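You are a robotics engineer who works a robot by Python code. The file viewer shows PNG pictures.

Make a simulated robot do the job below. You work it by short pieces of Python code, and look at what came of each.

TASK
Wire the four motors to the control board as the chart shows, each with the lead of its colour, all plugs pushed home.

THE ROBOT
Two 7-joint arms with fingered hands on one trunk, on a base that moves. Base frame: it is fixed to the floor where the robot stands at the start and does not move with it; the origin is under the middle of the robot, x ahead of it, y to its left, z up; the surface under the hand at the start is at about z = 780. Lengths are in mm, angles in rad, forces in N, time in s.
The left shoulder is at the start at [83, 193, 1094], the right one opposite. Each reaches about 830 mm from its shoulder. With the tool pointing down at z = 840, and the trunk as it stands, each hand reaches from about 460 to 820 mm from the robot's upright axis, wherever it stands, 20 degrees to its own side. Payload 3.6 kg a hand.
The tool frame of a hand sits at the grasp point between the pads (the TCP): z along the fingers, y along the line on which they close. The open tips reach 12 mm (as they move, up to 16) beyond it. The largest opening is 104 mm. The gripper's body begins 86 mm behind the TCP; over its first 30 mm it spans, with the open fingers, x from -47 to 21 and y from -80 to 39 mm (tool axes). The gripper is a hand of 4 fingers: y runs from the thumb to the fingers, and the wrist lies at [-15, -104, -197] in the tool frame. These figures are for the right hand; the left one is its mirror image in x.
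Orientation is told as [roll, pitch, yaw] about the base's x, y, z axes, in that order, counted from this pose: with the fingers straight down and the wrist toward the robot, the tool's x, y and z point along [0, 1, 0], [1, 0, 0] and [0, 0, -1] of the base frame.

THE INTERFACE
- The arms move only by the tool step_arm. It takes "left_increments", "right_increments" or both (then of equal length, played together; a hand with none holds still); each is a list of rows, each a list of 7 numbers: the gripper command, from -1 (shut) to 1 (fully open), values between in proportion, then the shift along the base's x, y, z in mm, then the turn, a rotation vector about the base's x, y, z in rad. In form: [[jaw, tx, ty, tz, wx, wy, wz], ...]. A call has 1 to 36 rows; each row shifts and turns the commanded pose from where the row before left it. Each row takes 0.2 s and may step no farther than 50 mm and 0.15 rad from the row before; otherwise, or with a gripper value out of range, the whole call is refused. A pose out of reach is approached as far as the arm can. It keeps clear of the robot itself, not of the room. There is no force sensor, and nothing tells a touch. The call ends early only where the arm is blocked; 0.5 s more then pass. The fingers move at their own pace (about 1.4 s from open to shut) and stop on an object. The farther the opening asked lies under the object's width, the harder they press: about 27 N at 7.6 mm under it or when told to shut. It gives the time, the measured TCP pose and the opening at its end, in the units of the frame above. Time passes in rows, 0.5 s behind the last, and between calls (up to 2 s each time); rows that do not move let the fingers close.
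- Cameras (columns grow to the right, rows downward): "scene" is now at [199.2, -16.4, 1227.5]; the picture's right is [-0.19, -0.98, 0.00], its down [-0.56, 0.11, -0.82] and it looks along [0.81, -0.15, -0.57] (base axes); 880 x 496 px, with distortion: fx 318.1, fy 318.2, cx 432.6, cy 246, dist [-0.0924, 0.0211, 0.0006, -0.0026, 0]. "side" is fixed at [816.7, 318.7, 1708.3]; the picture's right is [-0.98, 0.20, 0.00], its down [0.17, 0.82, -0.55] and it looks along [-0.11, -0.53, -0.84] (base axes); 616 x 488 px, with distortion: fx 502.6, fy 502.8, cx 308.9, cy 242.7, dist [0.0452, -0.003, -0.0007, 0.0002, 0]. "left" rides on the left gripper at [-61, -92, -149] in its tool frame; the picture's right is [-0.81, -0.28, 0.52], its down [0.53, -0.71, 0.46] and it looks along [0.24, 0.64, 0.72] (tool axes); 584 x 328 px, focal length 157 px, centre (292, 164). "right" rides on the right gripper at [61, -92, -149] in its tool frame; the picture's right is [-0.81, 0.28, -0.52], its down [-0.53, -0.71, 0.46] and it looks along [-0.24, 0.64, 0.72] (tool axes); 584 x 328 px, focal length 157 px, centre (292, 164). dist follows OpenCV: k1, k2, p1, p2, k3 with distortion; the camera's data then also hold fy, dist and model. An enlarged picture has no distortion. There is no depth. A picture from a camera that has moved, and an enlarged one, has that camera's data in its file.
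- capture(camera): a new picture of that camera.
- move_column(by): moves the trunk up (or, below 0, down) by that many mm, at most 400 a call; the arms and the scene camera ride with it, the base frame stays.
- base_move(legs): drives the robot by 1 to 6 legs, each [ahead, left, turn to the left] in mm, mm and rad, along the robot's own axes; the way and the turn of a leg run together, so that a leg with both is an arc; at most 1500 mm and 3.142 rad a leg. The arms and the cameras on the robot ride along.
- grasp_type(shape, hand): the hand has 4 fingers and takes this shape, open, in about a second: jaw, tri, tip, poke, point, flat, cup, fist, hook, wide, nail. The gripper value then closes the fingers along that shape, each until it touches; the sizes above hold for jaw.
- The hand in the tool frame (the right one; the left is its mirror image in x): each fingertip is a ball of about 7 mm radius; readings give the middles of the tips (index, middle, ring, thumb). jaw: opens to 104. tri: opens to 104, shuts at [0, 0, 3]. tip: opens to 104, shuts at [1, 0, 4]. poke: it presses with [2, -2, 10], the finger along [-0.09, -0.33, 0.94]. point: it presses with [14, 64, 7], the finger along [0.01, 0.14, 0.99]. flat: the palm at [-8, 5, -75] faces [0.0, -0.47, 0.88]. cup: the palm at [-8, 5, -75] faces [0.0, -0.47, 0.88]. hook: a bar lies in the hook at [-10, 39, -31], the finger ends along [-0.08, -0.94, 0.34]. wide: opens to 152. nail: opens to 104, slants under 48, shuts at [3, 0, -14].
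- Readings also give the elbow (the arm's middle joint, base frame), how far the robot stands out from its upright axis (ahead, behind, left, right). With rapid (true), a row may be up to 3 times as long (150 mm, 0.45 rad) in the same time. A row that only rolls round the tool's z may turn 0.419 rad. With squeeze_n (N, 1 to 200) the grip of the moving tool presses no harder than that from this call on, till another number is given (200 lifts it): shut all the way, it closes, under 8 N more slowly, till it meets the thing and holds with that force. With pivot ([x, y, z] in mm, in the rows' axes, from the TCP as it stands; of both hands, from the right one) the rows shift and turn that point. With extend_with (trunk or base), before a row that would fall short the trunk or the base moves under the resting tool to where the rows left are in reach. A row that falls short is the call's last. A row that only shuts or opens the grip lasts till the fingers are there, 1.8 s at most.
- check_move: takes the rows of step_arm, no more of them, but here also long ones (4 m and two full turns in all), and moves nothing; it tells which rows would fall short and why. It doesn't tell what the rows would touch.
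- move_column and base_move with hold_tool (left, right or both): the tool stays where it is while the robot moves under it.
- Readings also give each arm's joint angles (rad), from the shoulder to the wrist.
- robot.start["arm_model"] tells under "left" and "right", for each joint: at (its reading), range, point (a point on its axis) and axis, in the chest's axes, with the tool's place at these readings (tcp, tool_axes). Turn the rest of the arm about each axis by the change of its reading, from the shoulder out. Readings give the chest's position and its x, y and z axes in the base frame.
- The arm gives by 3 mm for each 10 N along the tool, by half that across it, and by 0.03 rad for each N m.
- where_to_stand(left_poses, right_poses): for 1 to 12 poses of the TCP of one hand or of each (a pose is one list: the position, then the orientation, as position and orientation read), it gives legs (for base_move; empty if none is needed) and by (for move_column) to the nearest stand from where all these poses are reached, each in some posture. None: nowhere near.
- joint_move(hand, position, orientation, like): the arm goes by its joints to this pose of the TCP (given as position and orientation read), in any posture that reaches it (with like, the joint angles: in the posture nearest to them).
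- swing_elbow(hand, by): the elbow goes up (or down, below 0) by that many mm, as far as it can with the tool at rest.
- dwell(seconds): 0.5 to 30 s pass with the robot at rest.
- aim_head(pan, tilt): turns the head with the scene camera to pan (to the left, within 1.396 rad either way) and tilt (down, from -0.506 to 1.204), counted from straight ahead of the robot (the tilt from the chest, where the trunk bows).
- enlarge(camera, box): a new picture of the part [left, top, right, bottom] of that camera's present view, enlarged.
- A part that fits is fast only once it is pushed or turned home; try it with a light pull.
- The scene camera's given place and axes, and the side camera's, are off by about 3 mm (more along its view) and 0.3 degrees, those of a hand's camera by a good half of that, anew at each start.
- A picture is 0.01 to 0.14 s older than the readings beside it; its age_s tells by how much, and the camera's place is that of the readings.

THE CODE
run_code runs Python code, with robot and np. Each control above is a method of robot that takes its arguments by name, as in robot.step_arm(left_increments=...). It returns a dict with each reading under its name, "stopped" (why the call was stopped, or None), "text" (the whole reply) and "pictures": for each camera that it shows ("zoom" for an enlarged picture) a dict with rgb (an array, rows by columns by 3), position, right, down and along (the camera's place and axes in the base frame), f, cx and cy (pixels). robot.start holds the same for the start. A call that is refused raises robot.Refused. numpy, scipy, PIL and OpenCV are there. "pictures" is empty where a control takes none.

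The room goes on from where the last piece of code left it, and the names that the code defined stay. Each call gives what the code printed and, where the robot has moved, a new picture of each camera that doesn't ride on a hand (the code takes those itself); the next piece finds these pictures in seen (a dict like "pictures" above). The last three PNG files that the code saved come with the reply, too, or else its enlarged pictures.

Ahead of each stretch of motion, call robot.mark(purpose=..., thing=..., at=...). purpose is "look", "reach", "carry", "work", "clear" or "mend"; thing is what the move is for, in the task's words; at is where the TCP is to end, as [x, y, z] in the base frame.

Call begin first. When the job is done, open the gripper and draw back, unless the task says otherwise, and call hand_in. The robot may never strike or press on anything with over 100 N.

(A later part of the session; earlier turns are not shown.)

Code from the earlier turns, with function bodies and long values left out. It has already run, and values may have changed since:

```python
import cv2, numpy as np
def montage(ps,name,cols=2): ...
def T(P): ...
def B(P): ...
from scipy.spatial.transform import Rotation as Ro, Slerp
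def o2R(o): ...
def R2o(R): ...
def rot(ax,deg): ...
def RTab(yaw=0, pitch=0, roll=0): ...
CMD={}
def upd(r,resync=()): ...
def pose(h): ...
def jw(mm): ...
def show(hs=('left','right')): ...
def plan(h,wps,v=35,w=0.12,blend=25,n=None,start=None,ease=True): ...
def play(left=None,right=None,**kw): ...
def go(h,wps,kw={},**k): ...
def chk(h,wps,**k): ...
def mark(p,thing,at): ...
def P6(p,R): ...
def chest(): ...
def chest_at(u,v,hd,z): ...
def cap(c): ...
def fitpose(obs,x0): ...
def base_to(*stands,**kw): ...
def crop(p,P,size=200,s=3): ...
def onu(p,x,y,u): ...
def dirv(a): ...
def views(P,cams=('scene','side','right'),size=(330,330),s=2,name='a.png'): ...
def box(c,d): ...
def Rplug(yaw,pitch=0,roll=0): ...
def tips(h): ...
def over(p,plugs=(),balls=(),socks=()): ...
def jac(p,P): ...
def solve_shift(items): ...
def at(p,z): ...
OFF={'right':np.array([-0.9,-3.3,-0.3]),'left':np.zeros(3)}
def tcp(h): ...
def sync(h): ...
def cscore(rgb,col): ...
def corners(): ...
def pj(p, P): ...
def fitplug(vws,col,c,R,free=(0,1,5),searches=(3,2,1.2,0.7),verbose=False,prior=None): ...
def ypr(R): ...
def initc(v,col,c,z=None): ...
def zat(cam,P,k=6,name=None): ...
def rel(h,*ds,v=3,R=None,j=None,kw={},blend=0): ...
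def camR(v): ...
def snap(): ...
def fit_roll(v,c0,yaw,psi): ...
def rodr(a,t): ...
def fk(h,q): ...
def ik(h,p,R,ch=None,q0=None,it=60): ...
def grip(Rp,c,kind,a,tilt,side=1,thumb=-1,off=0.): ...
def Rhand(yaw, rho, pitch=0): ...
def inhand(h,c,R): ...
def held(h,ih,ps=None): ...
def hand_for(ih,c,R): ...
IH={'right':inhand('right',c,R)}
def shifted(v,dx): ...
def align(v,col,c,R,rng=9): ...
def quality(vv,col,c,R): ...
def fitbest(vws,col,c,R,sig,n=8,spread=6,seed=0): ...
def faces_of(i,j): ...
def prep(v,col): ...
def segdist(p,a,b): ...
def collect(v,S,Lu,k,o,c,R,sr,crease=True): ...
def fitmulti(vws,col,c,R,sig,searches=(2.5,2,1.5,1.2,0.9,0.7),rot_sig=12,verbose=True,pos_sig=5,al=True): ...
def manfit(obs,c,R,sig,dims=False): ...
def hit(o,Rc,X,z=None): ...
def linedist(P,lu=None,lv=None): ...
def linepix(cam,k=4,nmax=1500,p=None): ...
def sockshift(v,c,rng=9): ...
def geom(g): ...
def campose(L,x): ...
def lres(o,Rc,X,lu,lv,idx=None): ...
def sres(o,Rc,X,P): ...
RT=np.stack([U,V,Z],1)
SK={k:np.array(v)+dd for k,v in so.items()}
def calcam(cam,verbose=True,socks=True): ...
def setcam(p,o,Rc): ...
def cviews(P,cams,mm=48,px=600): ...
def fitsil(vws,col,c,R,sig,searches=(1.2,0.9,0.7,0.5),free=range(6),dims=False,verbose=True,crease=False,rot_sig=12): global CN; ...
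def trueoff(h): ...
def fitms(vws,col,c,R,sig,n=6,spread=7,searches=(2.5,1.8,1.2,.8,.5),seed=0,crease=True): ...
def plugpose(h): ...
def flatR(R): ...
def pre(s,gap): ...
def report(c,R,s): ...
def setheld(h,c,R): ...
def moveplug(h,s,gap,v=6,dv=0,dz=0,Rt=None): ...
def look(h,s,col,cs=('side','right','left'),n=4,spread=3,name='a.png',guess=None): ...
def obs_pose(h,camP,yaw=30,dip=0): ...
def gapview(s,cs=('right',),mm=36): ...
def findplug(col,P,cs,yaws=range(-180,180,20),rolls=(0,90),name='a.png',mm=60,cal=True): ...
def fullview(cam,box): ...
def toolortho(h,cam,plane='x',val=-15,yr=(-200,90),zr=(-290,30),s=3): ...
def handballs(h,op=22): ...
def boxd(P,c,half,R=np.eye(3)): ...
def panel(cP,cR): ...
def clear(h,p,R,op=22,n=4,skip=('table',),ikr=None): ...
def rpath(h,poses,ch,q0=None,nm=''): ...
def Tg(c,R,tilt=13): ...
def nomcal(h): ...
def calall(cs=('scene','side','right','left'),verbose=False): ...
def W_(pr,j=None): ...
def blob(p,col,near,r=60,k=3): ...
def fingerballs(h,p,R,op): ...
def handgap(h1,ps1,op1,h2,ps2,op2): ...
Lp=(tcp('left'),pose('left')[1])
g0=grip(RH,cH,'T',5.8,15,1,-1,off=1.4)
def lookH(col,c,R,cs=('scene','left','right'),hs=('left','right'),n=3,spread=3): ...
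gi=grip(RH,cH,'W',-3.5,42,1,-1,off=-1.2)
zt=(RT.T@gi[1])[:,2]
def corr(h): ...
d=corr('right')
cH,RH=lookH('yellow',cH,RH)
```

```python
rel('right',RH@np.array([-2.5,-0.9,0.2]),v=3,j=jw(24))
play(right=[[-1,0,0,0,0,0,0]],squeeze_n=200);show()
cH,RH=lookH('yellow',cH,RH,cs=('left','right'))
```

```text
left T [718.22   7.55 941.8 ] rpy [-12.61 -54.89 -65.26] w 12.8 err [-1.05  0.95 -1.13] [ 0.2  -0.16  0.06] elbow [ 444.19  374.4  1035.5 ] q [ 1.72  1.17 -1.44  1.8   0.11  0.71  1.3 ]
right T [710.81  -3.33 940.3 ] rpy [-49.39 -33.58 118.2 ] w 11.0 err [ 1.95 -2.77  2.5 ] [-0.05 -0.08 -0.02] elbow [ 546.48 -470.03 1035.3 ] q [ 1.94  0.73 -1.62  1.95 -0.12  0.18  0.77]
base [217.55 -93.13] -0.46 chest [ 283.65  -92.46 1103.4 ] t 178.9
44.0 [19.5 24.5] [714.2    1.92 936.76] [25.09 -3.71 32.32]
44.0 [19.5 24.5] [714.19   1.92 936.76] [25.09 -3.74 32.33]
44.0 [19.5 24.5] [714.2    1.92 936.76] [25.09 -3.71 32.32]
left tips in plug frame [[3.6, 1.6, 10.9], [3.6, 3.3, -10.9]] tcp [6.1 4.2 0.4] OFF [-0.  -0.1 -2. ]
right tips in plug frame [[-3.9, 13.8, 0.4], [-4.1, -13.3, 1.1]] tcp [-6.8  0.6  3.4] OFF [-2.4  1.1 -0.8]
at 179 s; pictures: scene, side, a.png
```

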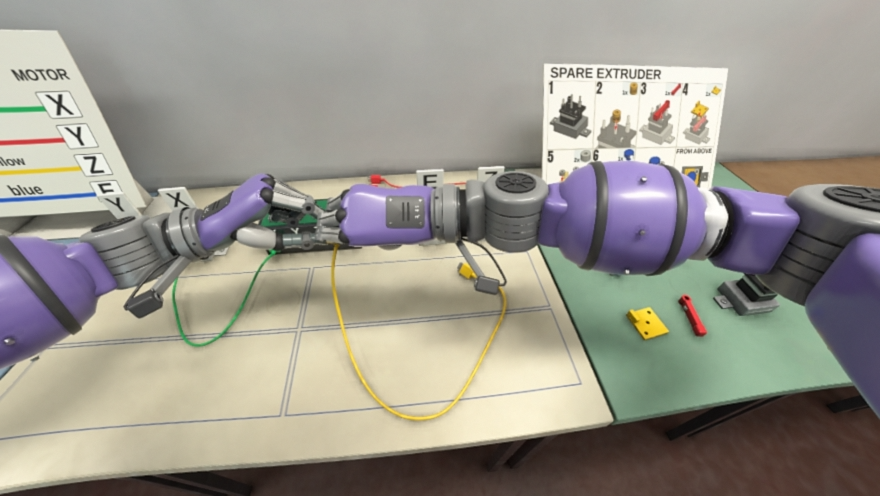

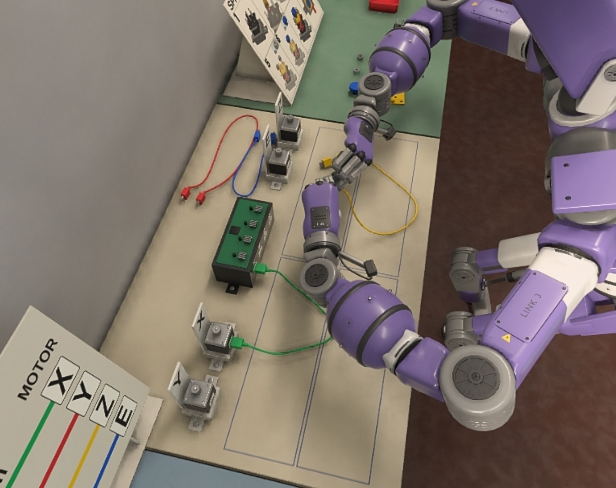

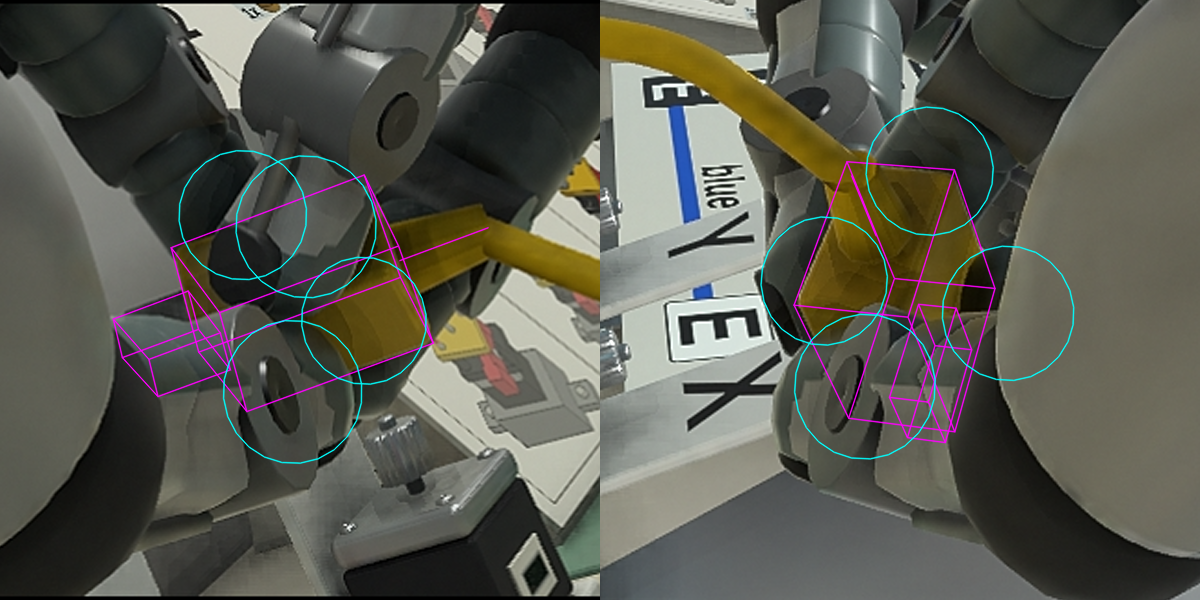

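```python
ob=obs_pose('left',[785,330,875],25,3);print(ob[0]);p,R=CMD['left'];zt=(RT.T@R)[:,2];p0=T(p)
rpath('left',[(p0-45*zt,R),ob],chest())
mark('clear','yellow plug: presenting hand lets go',ob[0])
play(left=[[jw(21),0,0,0,0,0,0]]);show(['left'])
go('left',[(p0-45*zt,None,None),(ob[0]+[-70,-10,40],Ro.from_matrix([R,ob[1]]).mean([.3,.7]).as_matrix(),None),(ob[0],ob[1],None)],v=30);show()
cH,RH=lookH('yellow',cH,RH,cs=('left','right','side'),hs=('right',),n=4)
IH['right']=inhand('right',cH-OFF['right'],RH)
```

```text
[883.87 182.39 928.12]
 0 [713.  43. 968.] err 0.0 marg 0.72 [ 1.62  1.24 -1.25  1.79  0.    0.79  1.46] elb [ 418.  386. 1036.] wr [676. 263. 991.] [(151, 'board'), (157, 'motX')]
 1 [884. 182. 928.] err 0.0 marg 0.98 [ 1.46  0.99 -0.89  1.14 -0.36  1.03 -0.03] elb [463. 347. 986.] wr [750. 360. 954.] [(41, 'motX'), (49, 'labX')]
left T [718.4    7.63 941.6 ] rpy [-12.61 -54.89 -65.26] w 22.5 err [-0.86  1.03 -1.33] [ 0.2  -0.16  0.06] elbow [ 444.19  374.4  1035.5 ] q [ 1.72  1.17 -1.44  1.8   0.11  0.71  1.3 ]
base [217.55 -93.13] -0.46 chest [ 283.65  -92.46 1103.4 ] t 180.2
left T [883.93 183.63 929.7 ] rpy [  86.92    0.   -114.82] w 21.8 err [0.06 1.25 1.58] [0.03 0.07 0.18] elbow [ 463.86  351.76 1009.2 ] q [ 1.58  1.03 -1.13  1.13 -0.18  1.01 -0.14]
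right T [710.72  -3.37 940.6 ] rpy [-49.39 -33.52 118.26] w 10.7 err [ 1.86 -2.81  2.8 ] [-0.1  -0.11  0.03] elbow [ 541.6  -470.89 1039.4 ] q [ 1.92  0.73 -1.62  1.95 -0.13  0.18  0.76]
base [217.55 -93.13] -0.46 chest [ 284.42  -92.23 1105.9 ] t 184.2
74.25 [27.   27.25 20.  ] [714.77   2.98 936.74] [22.75 -4.72 31.72]
73.75 [27.   26.75 20.  ] [714.77   2.98 936.74] [22.76 -4.72 31.69]
73.75 [27.   26.75 20.  ] [714.77   2.99 936.74] [22.77 -4.72 31.63]
right tips in plug frame [[-5.2, 13.3, 1.6], [-6.1, -13.6, 1.9]] tcp [-7.6  0.   4.5] OFF [-2.4  1.1 -0.7]
at 184 s; pictures: scene, side, a.png
```

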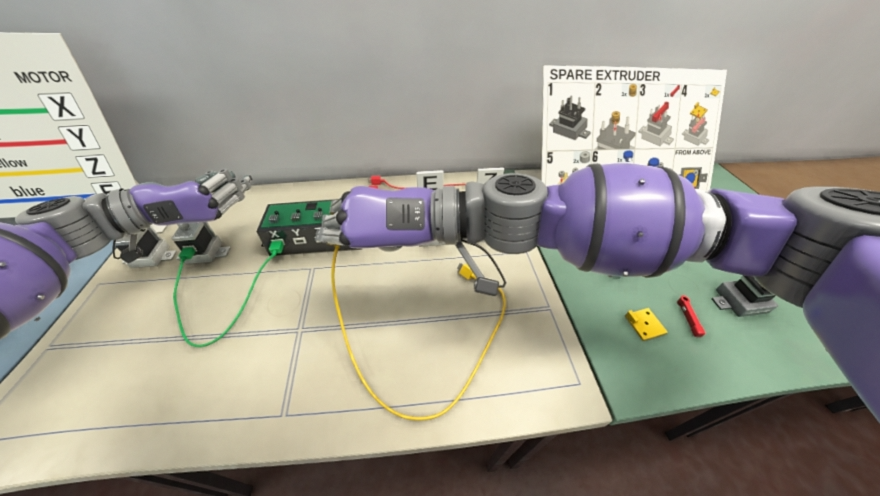

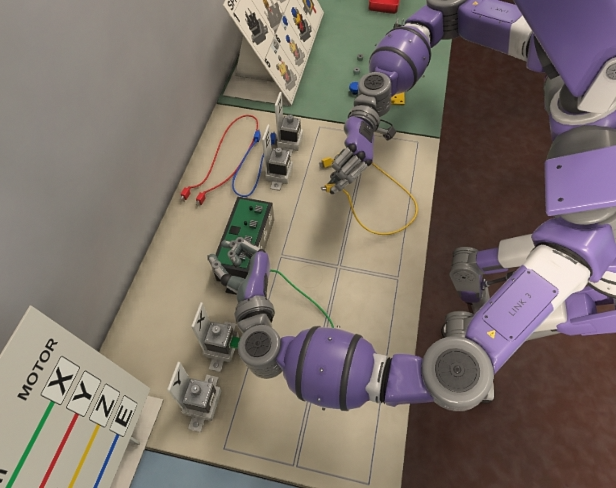

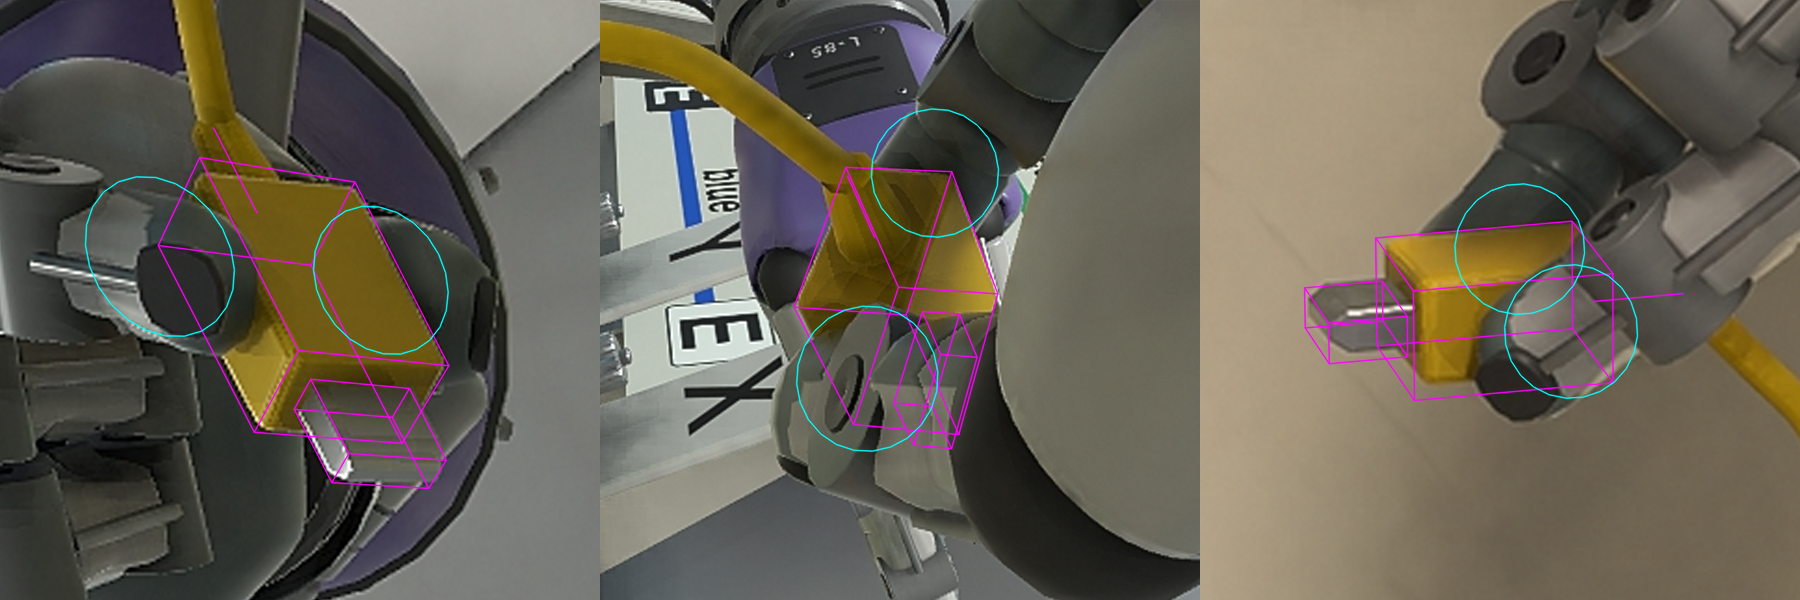

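```python
def topre(h,s,gap,lift=35,back=45):
    d=corr(h)+OFF[h]
    p1,R1=hand_for(IH[h],pre(s,gap),np.eye(3) if plugpose(h)[1][2,2]>0 else rot([1,0,0],180))
    return [(p1+[-back,0,lift],R1,None),(p1+[-14,0,0],None,None),(p1,None,None)]
wp=topre('right','bZ',9);chk('right',wp)
mark('carry','yellow plug to board socket Z',wp[-1][0])
go('right',wp,v=25,w=0.1,blend=15);show()
c,R=look('right','bZ','yellow')
```

```text
every row is in reach
right fingertips at the last pose, as now bent (base frame): [[767.0, -262.0, 818.0], [728.0, -264.0, 870.0], [734.0, -270.0, 886.0], [756.0, -287.0, 817.0]]
left T [883.07 184.57 928.5 ] rpy [  86.86    0.   -114.82] w 21.8 err [-0.79  2.18  0.38] [0.06 0.13 0.18] elbow [ 465.72  352.48 1009.9 ] q [ 1.6   1.04 -1.16  1.15 -0.16  1.   -0.14]
right T [805.28  61.97 821.7 ] rpy [-42.28  -2.29  91.9 ] w 10.7 err [ 1.42 -1.79  1.63] [ 0.14  0.21 -0.06] elbow [ 611.3  -294.95 1116.1 ] q [ 2.27  0.1  -2.13  1.56  0.43 -0.41  0.6 ]
base [217.55 -93.13] -0.46 chest [ 283.09  -91.95 1104.2 ] t 187.1
43.25 [ 8.    7.75 27.5 ] [809.28  60.03 817.09] [-0.62  0.08  3.75]
43.25 [ 8.    8.25 27.  ] [809.29  60.08 817.08] [-0.49  0.11  3.67]
42.5 [ 7.25  7.75 27.5 ] [809.29  60.01 817.1 ] [-0.61  0.07  3.79]
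tip - socket [-11.22  -3.94   1.51] yaw,pitch,roll [-0.62  0.08  3.75]
at 188 s; pictures: scene, side, a.png
```

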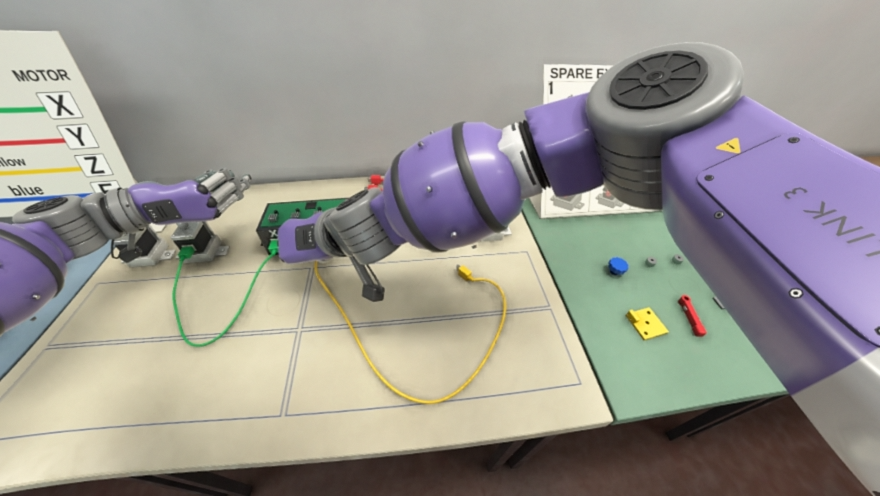

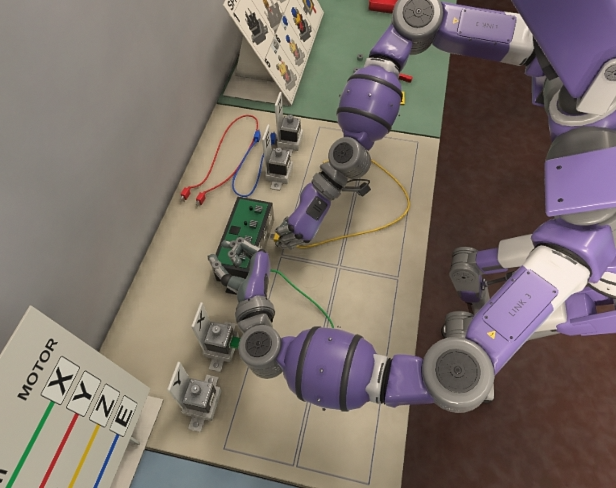

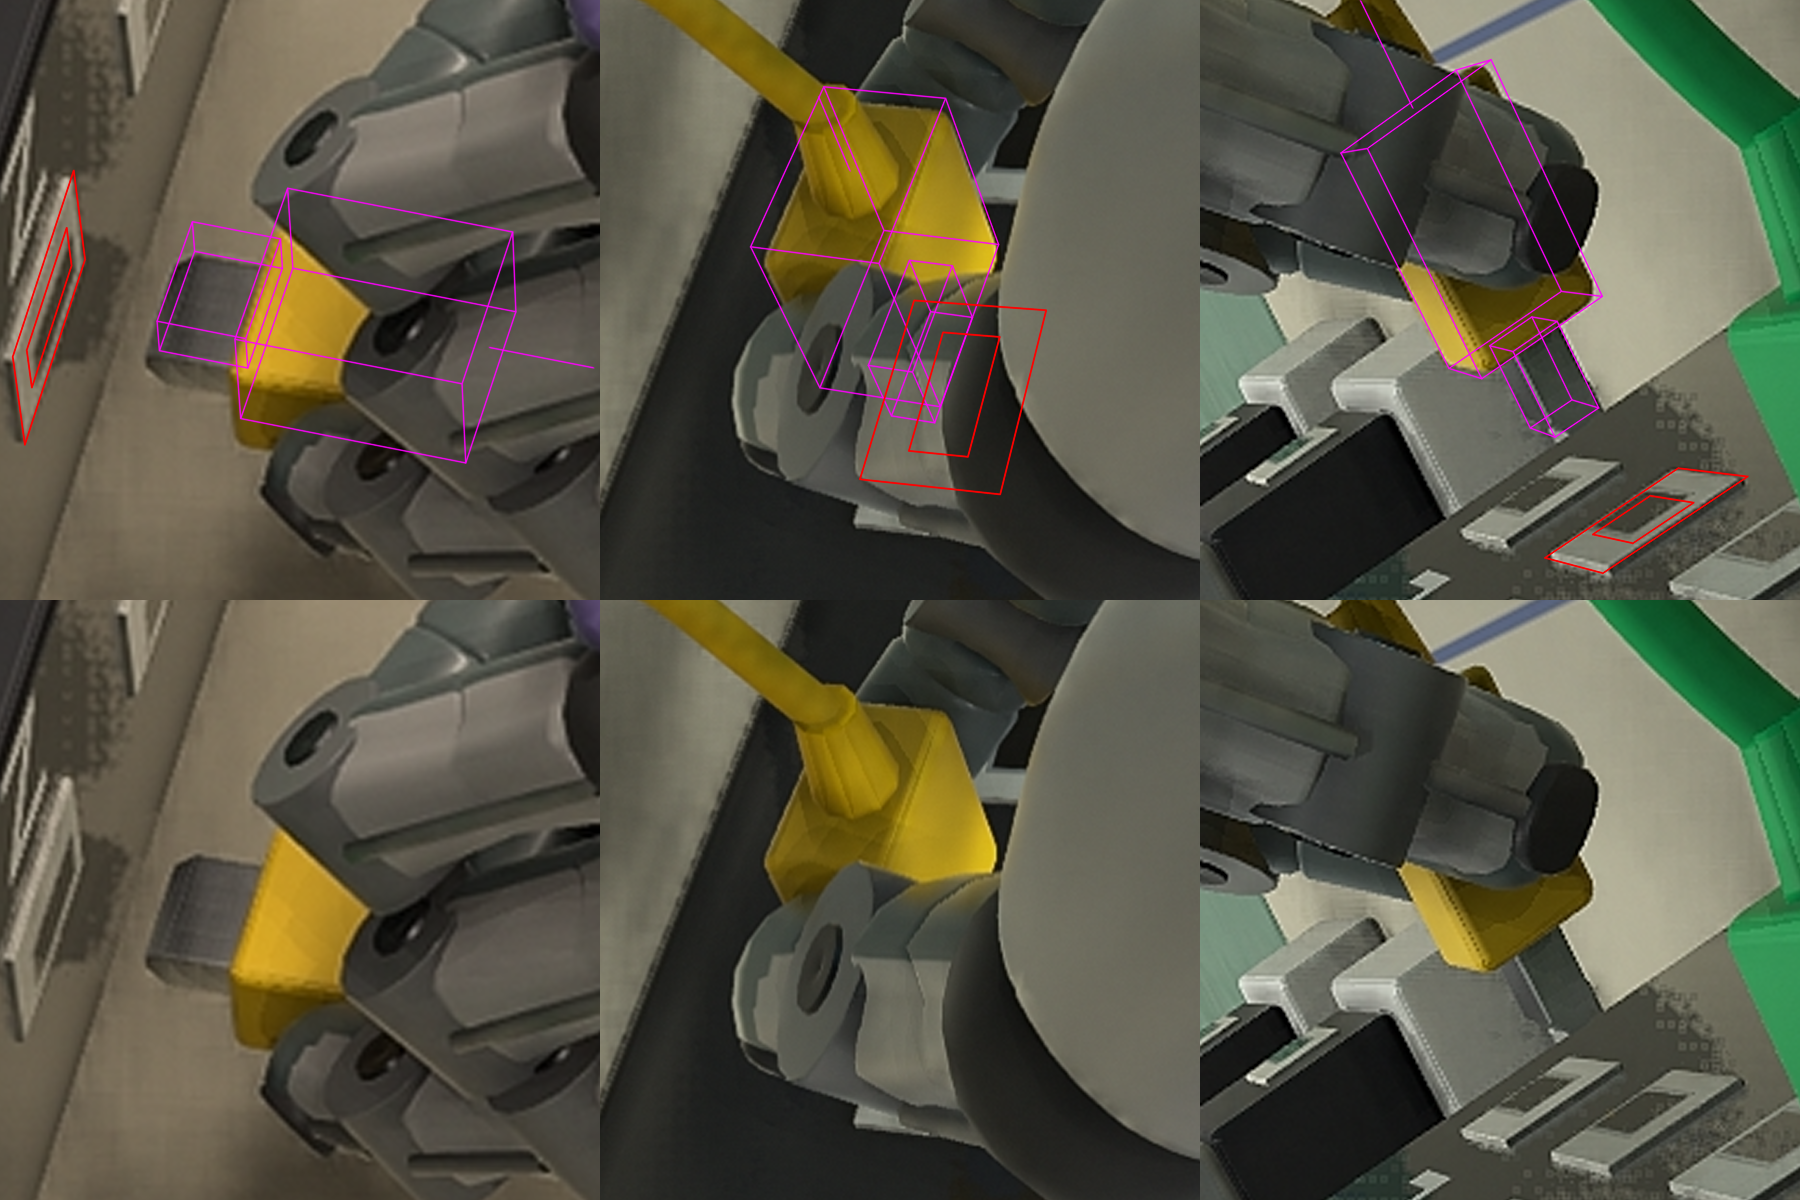

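```python
def fitgrid(hv,col,c,R,offs,searches=(2.2,1.6,1.0,.8,.5),sig=.2):
    out=[]
    for d in offs:
        cc,RR,vv=fitsil(hv,col,c+np.array(d,float),R,[sig]*len(hv),searches[:2],verbose=False,rot_sig=4)
        cc,RR,vv=fitsil(hv,col,cc,RR,[sig]*len(hv),searches[2:],verbose=False,crease=True);out.append((quality(vv,col,cc,RR),cc,RR,vv))
    out.sort(key=lambda o:-o[0][0])
    for o in out[:3]: print(float(o[0][0]),np.array(o[0][1]),o[1],ypr(o[2]))
    return out[0][1:]
OFFS=[(0,0,0),(2.5,0,0),(-2.5,0,0),(0,2.5,0),(0,-2.5,0),(0,0,2),(0,0,-2)]
def look(h,s,col,cs=('side','right','left'),name='a.png',guess=None,offs=OFFS,raw=False,mm=56):
    calall(cs);c,R=plugpose(h) if guess is None else guess
    hv=cviews(c+[6,0,0],cs,mm=mm);c,R,vv=fitgrid(hv,col,c,R,offs);report(c,R,s)
    print('tcp',tcp(h),'cmd-tcp',corr(h))
    montage([over(v,[(c,R)],socks=[SK[s]]) for v in vv]+([v['rgb'] for v in vv] if raw else []),name,len(cs));return c,R
c,R=look('right','bZ','yellow',guess=(c+[0,3,-0.5],np.eye(3)))
```

```text
42.25 [ 8.    7.75 26.5 ] [809.26  60.19 817.15] [-0.22  0.14  3.81]
42.25 [21.   -4.75 26.  ] [809.01  63.61 817.81] [0.27 0.09 4.86]
41.5 [ 7.25  7.75 26.5 ] [809.28  60.11 817.18] [ 0.04 -0.04  4.09]
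tip - socket [-11.25  -3.64   1.56] yaw,pitch,roll [-0.22  0.14  3.81]
tcp [803.14  59.29 821.97] cmd-tcp [ 0.72  4.47 -1.9 ]
at 188 s; pictures: a.png
```

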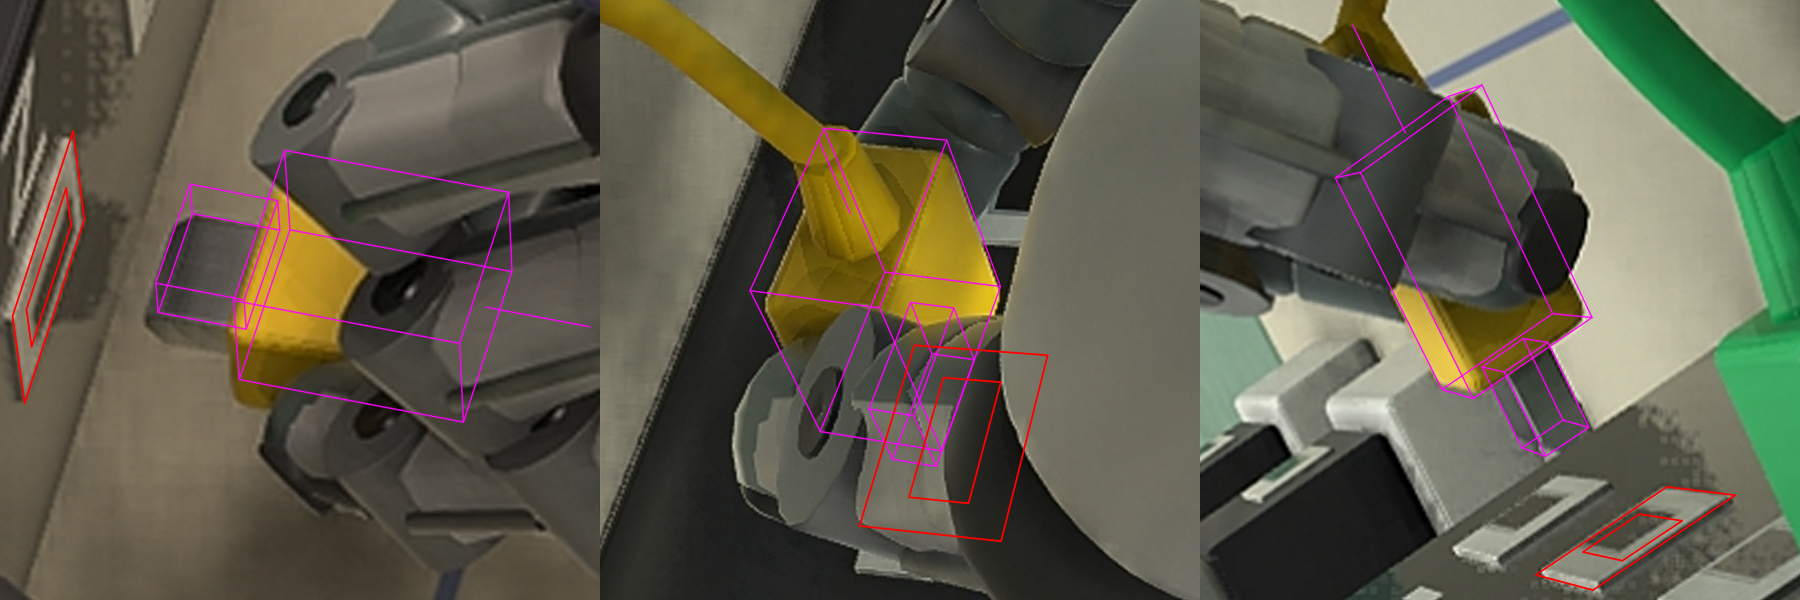

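```python
def look(h,s,col,cs=None,name='a.png',guess=None,offs=OFFS,raw=False,mm=56,own=True):
    o='left' if h=='right' else 'right';cs=cs or ('side',o)
    calall(cs);c,R=plugpose(h) if guess is None else guess
    hv=cviews(c+[6,0,0],cs,mm=mm);c,R,vv=fitgrid(hv,col,c,R,offs)
    if own:
        OFF[h]=OFF[h]+c-plugpose(h)[0];nomcal(h);ov=cviews(c+[6,0,0],(h,),mm=mm)
        best=None
        for d in [(0,0),(1.5,0),(-1.5,0),(0,1.5),(0,-1.5)]:
            k=ov[0]['f']/pj(ov[0],[c])[1][0];v3=hv+[shifted(ov[0],np.array(d)*k)]
            cc,RR,v2=fitsil(v3,col,c,R,[.2]*len(cs)+[3],(1.6,1.0,.8,.5),verbose=False,crease=True);qq=quality(v2,col,cc,RR)
            if best is None or qq[0]>best[0][0]: best=(qq,cc,RR,v2)
        _,c,R,vv=best;print('with own',np.array(best[0][1]))
    report(c,R,s);print('tcp',tcp(h),'cmd-tcp',corr(h),'OFF',OFF[h])
    montage([over(v,[(c,R)],socks=[SK[s]]) for v in vv]+([v['rgb'] for v in vv] if raw else []),name,len(vv));return c,R
c,R=look('right','bZ','yellow',guess=(np.array([809,63.5,817.6]),np.eye(3)))
```

```text
48.0 [21.5 26.5] [809.03  63.69 817.9 ] [0.21 0.11 4.86]
48.0 [21.5 26.5] [809.03  63.69 817.9 ] [0.21 0.11 4.86]
48.0 [21.5 26.5] [809.03  63.69 817.9 ] [0.2  0.11 4.86]
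with own [21.   21.5  20.75]
tip - socket [-11.47  -0.2    1.5 ] yaw,pitch,roll [0.02 1.29 0.93]
tcp [801.41  63.7  822.44] cmd-tcp [ 2.46  0.07 -2.38] OFF [-3.87  1.72  0.74]
at 188 s; pictures: a.png
```

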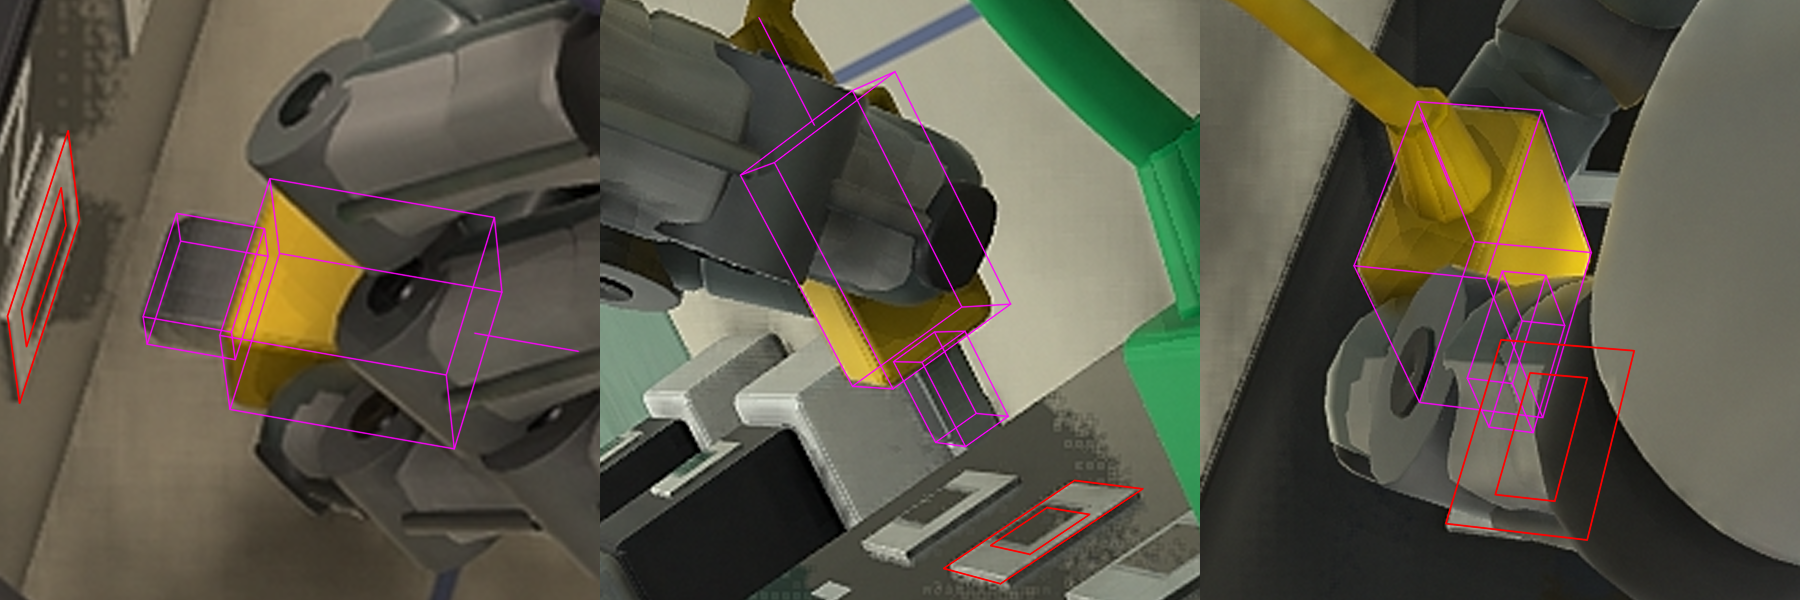

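```python
def nudge(h,c,R,s,gap,dv=0,dz=0,v=4,Rt=None,gain=1.):
    """move so that the measured plug (c,R) comes to gap before the socket, level"""
    Rt=flatR(R) if Rt is None else Rt;dR=Ro.from_rotvec(gain*Ro.from_matrix(Rt@R.T).as_rotvec()).as_matrix()
    p,Rh=CMD[h];p=T(p);r=tcp(h)-c;ct=pre(s,gap)+[0,dv,dz]
    IH[h]=inhand(h,c-OFF[h],R)
    return go(h,[(p+(ct-c)+(dR@r-r),RT@dR@RT.T@Rh,None)],v=v,w=0.03)
nudge('right',c+[0,0,0.3],Rplug(0.1,0.7,2.5),'bZ',2.5);show(['right'])
c,R=look('right','bZ','yellow')
```

```text
right T [814.35  61.54 817.8 ] rpy [-42.86   0.23  91.9 ] w 10.7 err [ 1.57 -2.64  0.07] [0.14 0.25 0.01] elbow [ 612.55 -283.33 1117.7 ] q [ 2.27  0.06 -2.13  1.51  0.53 -0.41  0.49]
base [217.55 -93.13] -0.46 chest [ 283.07  -92.4  1104.9 ] t 189.4
43.25 [16.75 26.5 ] [817.76  65.14 815.65] [ 0.03 -0.11  2.54]
43.25 [16.75 26.5 ] [817.76  65.14 815.65] [ 0.01 -0.1   2.55]
43.25 [16.75 26.5 ] [817.78  65.12 815.63] [ 0.04 -0.16  2.42]
with own [16.75 25.   19.75]
tip - socket [-2.7   1.59  0.26] yaw,pitch,roll [ 0.57 -0.41  2.61]
tcp [810.08  65.49 820.21] cmd-tcp [ 2.7  -1.31 -2.48] OFF [-4.27  3.95  2.41]
at 189 s; pictures: scene, side, a.png
```

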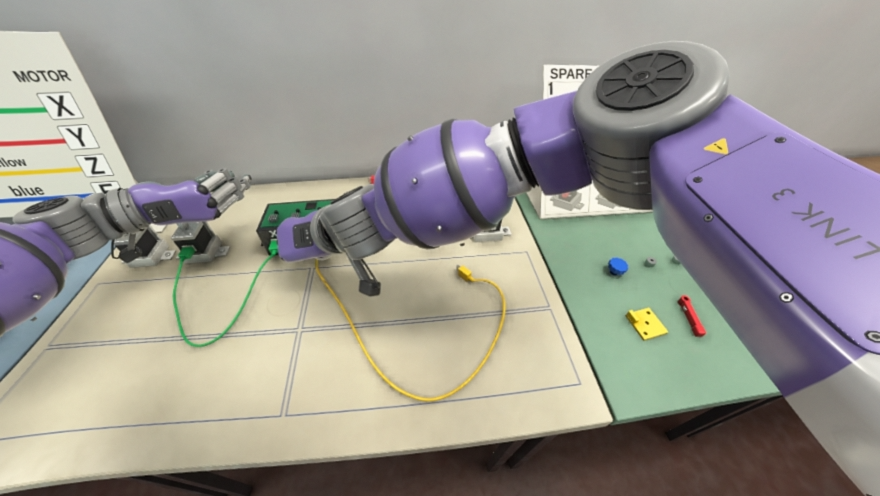

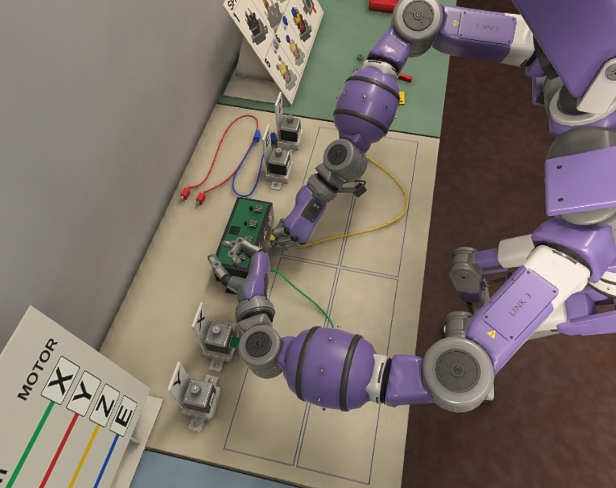

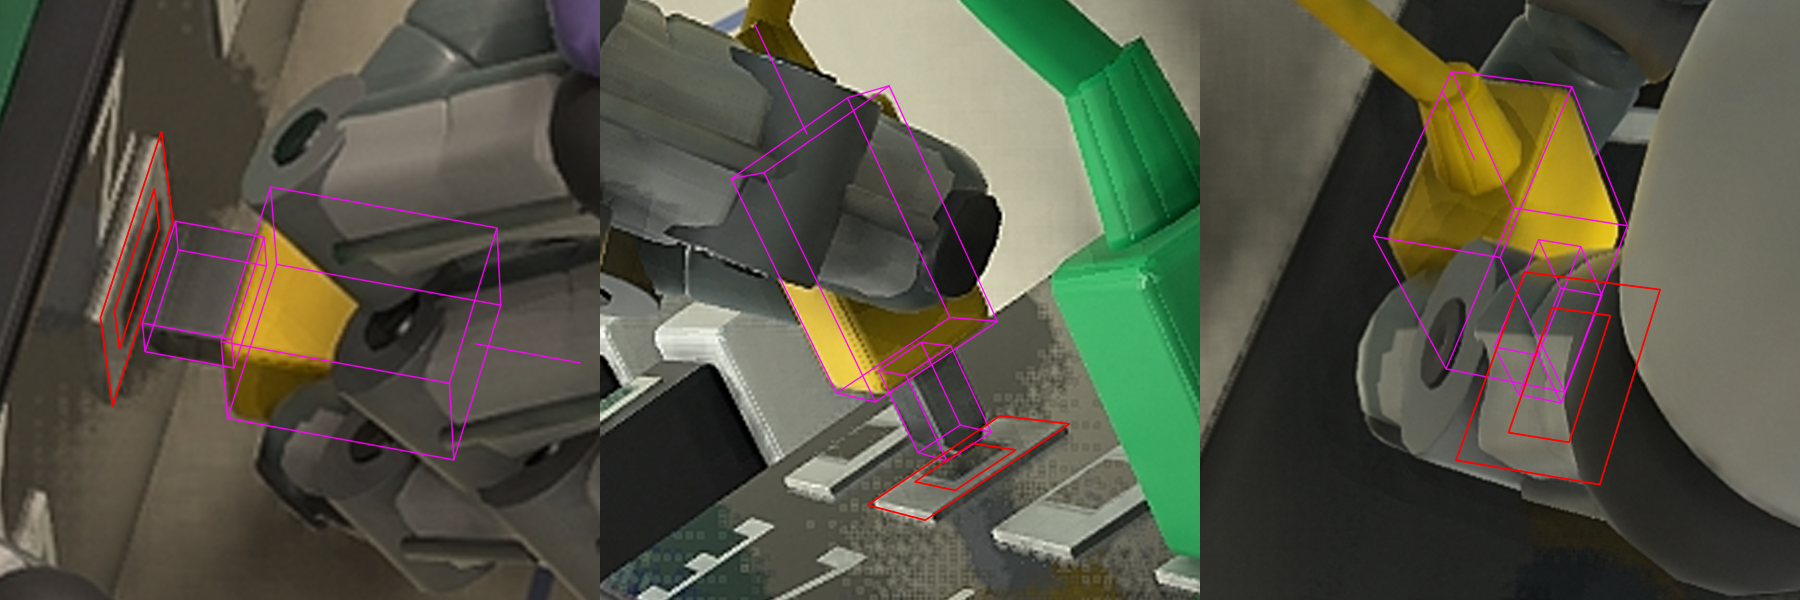

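```python
nudge('right',c,Rplug(0.2,-0.2,2.5),'bZ',1.2);show(['right'])
c,R=look('right','bZ','yellow')
```

```text
right T [816.3   62.31 818.9 ] rpy [-42.91   2.75  91.33] w 10.7 err [ 2.01 -0.7   1.28] [ 0.12 -0.08 -0.36] elbow [ 609.65 -279.04 1114.5 ] q [ 2.25  0.06 -2.1   1.49  0.65 -0.45  0.34]
base [217.59 -93.22] -0.46 chest [ 282.7   -91.57 1105.7 ] t 190.5
37.0 [16.5 20.5] [819.79  63.43 815.32] [-1.15  1.24 -3.04]
36.5 [16.  20.5] [819.79  63.46 815.33] [-1.16  1.25 -3.05]
36.5 [16.  20.5] [819.79  63.46 815.33] [-1.16  1.25 -3.04]
with own [13.75 21.   26.75]
tip - socket [-0.54 -0.1  -0.51] yaw,pitch,roll [ 0.89  0.72 -3.07]
tcp [812.06  64.05 819.83] cmd-tcp [ 2.23 -1.04 -2.21] OFF [-4.24  1.74  0.93]
at 191 s; pictures: scene, side, a.png
```

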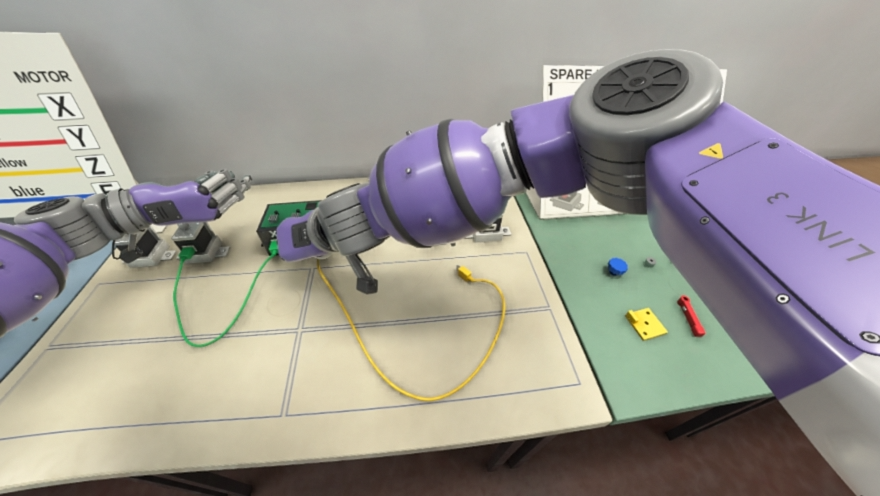

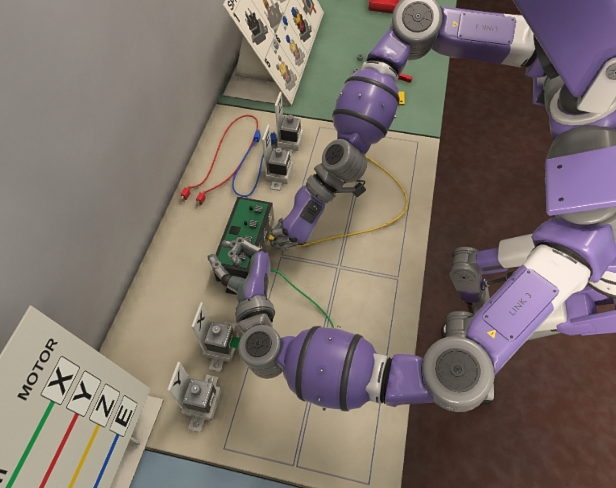

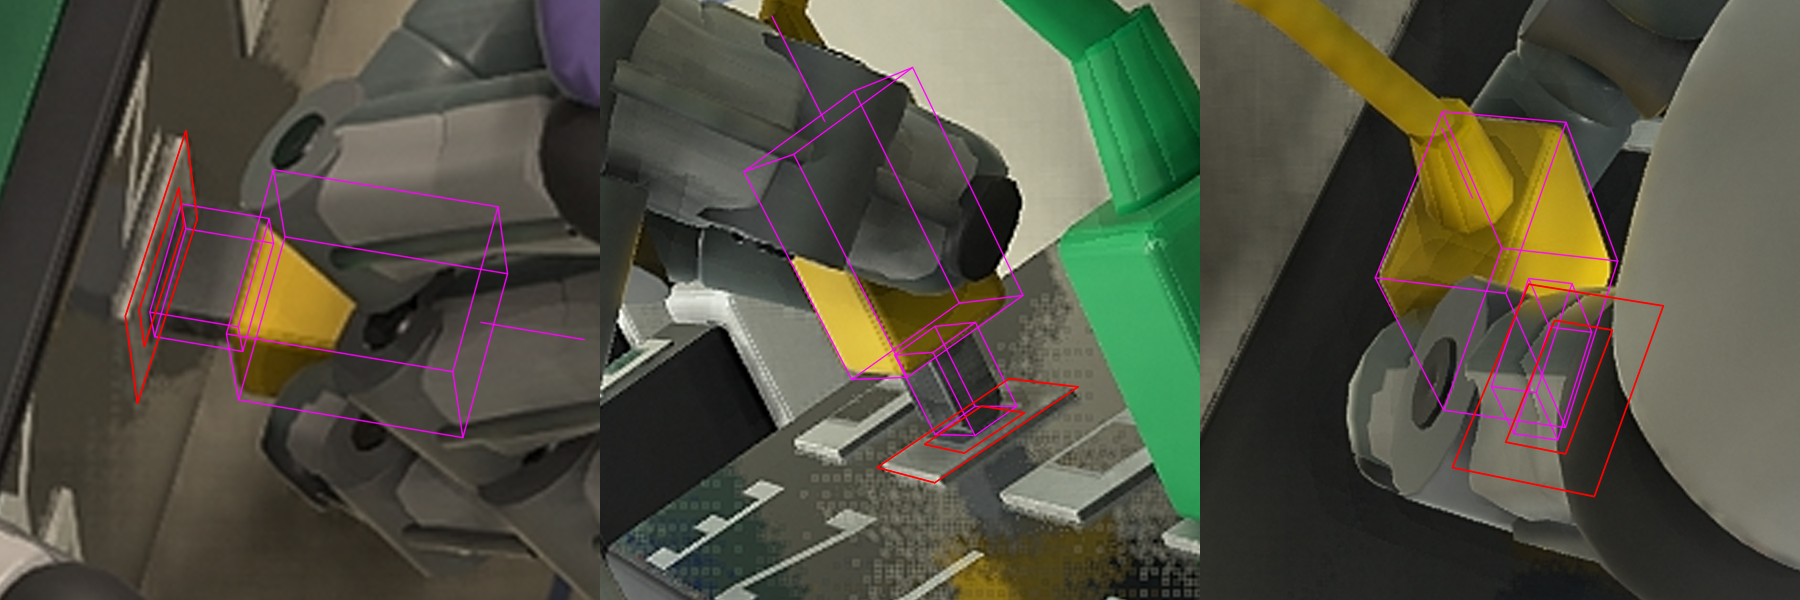

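```python
mark('work','yellow plug into board socket Z',tcp('right')+[9,0,0])
rel('right',[7,-0.5,0.2],v=2.5);show(['right'])
c0=c.copy();c,R=look('right','bZ','yellow',guess=(c+[2.5,0,0],np.eye(3)),own=False,raw=True)
```

```text
right T [819.57  61.14 818.5 ] rpy [-42.63   2.75  91.61] w 10.9 err [-1.73 -1.37  0.68] [ 0.12  0.21 -0.09] elbow [ 612.75 -279.84 1113.2 ] q [ 2.25  0.05 -2.11  1.47  0.67 -0.43  0.33]
base [217.46 -93.17] -0.46 chest [ 283.29  -91.42 1106.9 ] t 191.7
32.5 [14.25 18.25] [822.2   63.78 815.44] [ 1.86  1.14 -4.55]
32.5 [14.25 18.25] [822.2   63.8  815.45] [ 1.86  1.14 -4.55]
32.0 [14.25 17.75] [822.2   63.8  815.45] [ 1.87  1.13 -4.52]
tip - socket [ 1.68  0.66 -0.49] yaw,pitch,roll [ 1.86  1.14 -4.55]
tcp [815.33  62.88 819.43] cmd-tcp [ 5.97 -0.37 -1.61] OFF [-4.24  1.74  0.93]
at 192 s; pictures: scene, side, a.png
```

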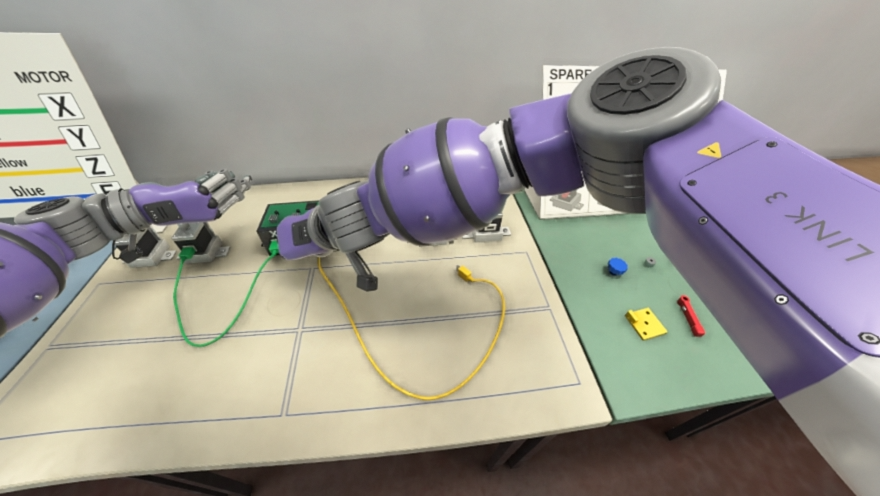

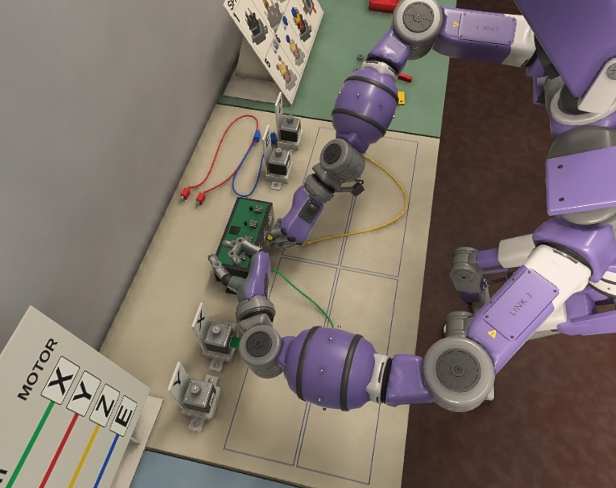

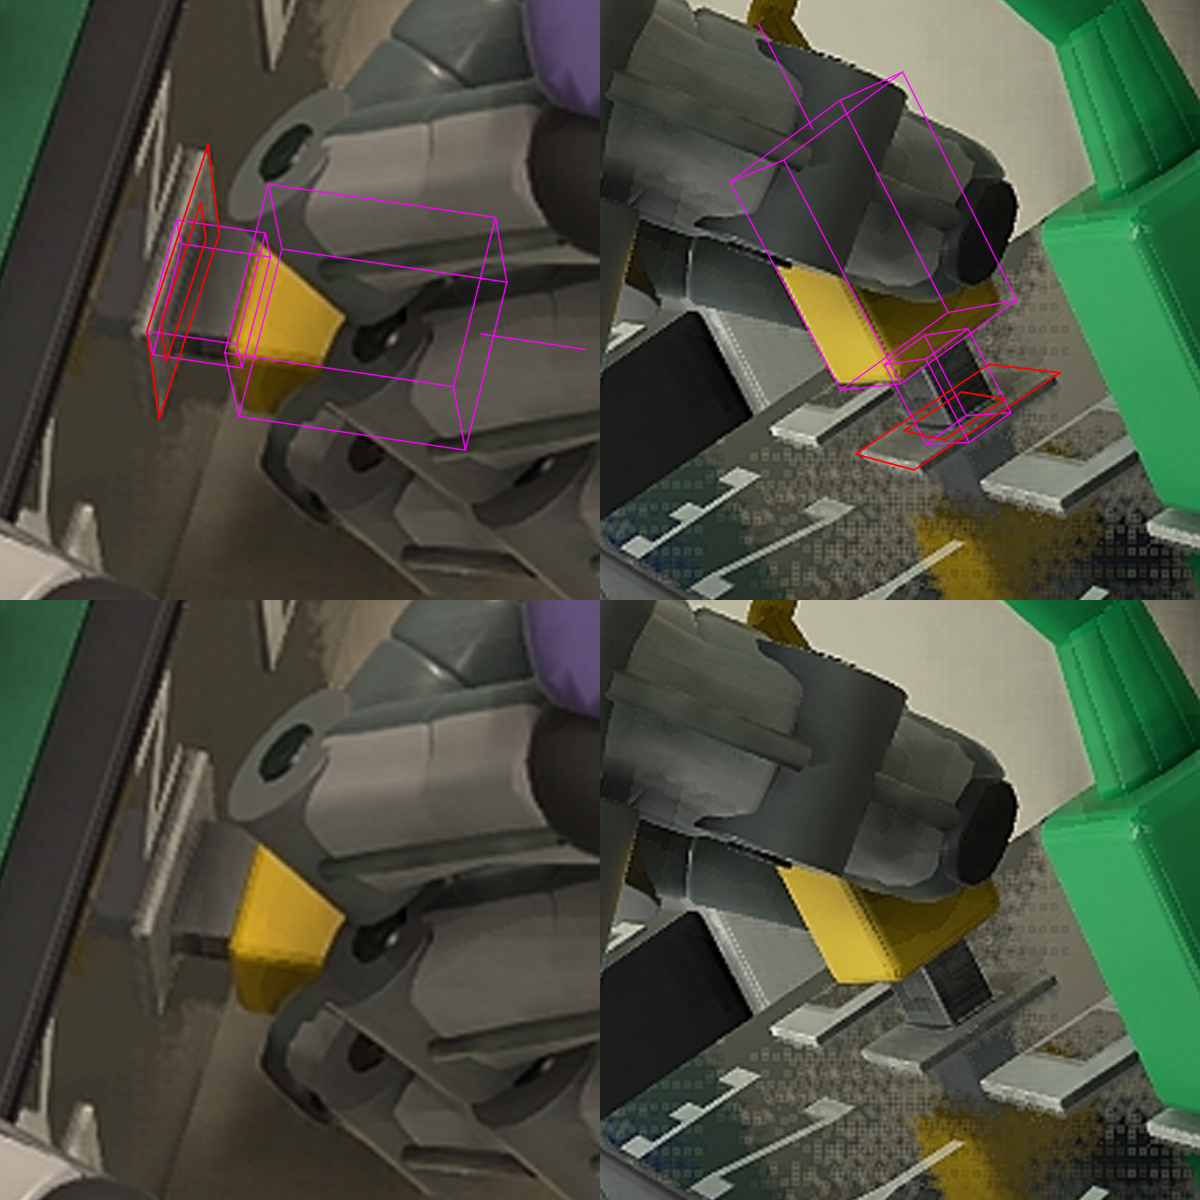

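```python
Rr=RT@rot([1,0,0],2)@RT.T@CMD['right'][1]
rel('right',[13,-1.8,-0.3],v=2.5,R=Rr);show(['right'])
c,R=look('right','bZ','yellow',guess=(pre('bZ',-7.5),np.eye(3)),own=False,raw=True)
```

```text
right T [827.03  60.87 818.5 ] rpy [-42.4    0.57  91.79] w 11.3 err [-7.26  0.16  0.98] [0.28 0.5  0.09] elbow [ 612.54 -281.58 1108.7 ] q [ 2.23  0.07 -2.1   1.43  0.66 -0.38  0.32]
base [217.46 -93.17] -0.46 chest [ 282.58  -92.28 1105.1 ] t 193.6
41.75 [16.5  25.25] [828.97  63.45 815.15] [ 0.82 -1.31  1.64]
41.75 [16.5  25.25] [828.97  63.45 815.15] [ 0.83 -1.31  1.63]
41.75 [16.5  25.25] [828.97  63.44 815.15] [ 0.83 -1.31  1.62]
tip - socket [ 8.46 -0.02  0.04] yaw,pitch,roll [ 0.82 -1.31  1.64]
tcp [822.79  62.61 819.43] cmd-tcp [11.5  -1.9  -1.91] OFF [-4.24  1.74  0.93]
at 194 s; pictures: scene, side, a.png
```

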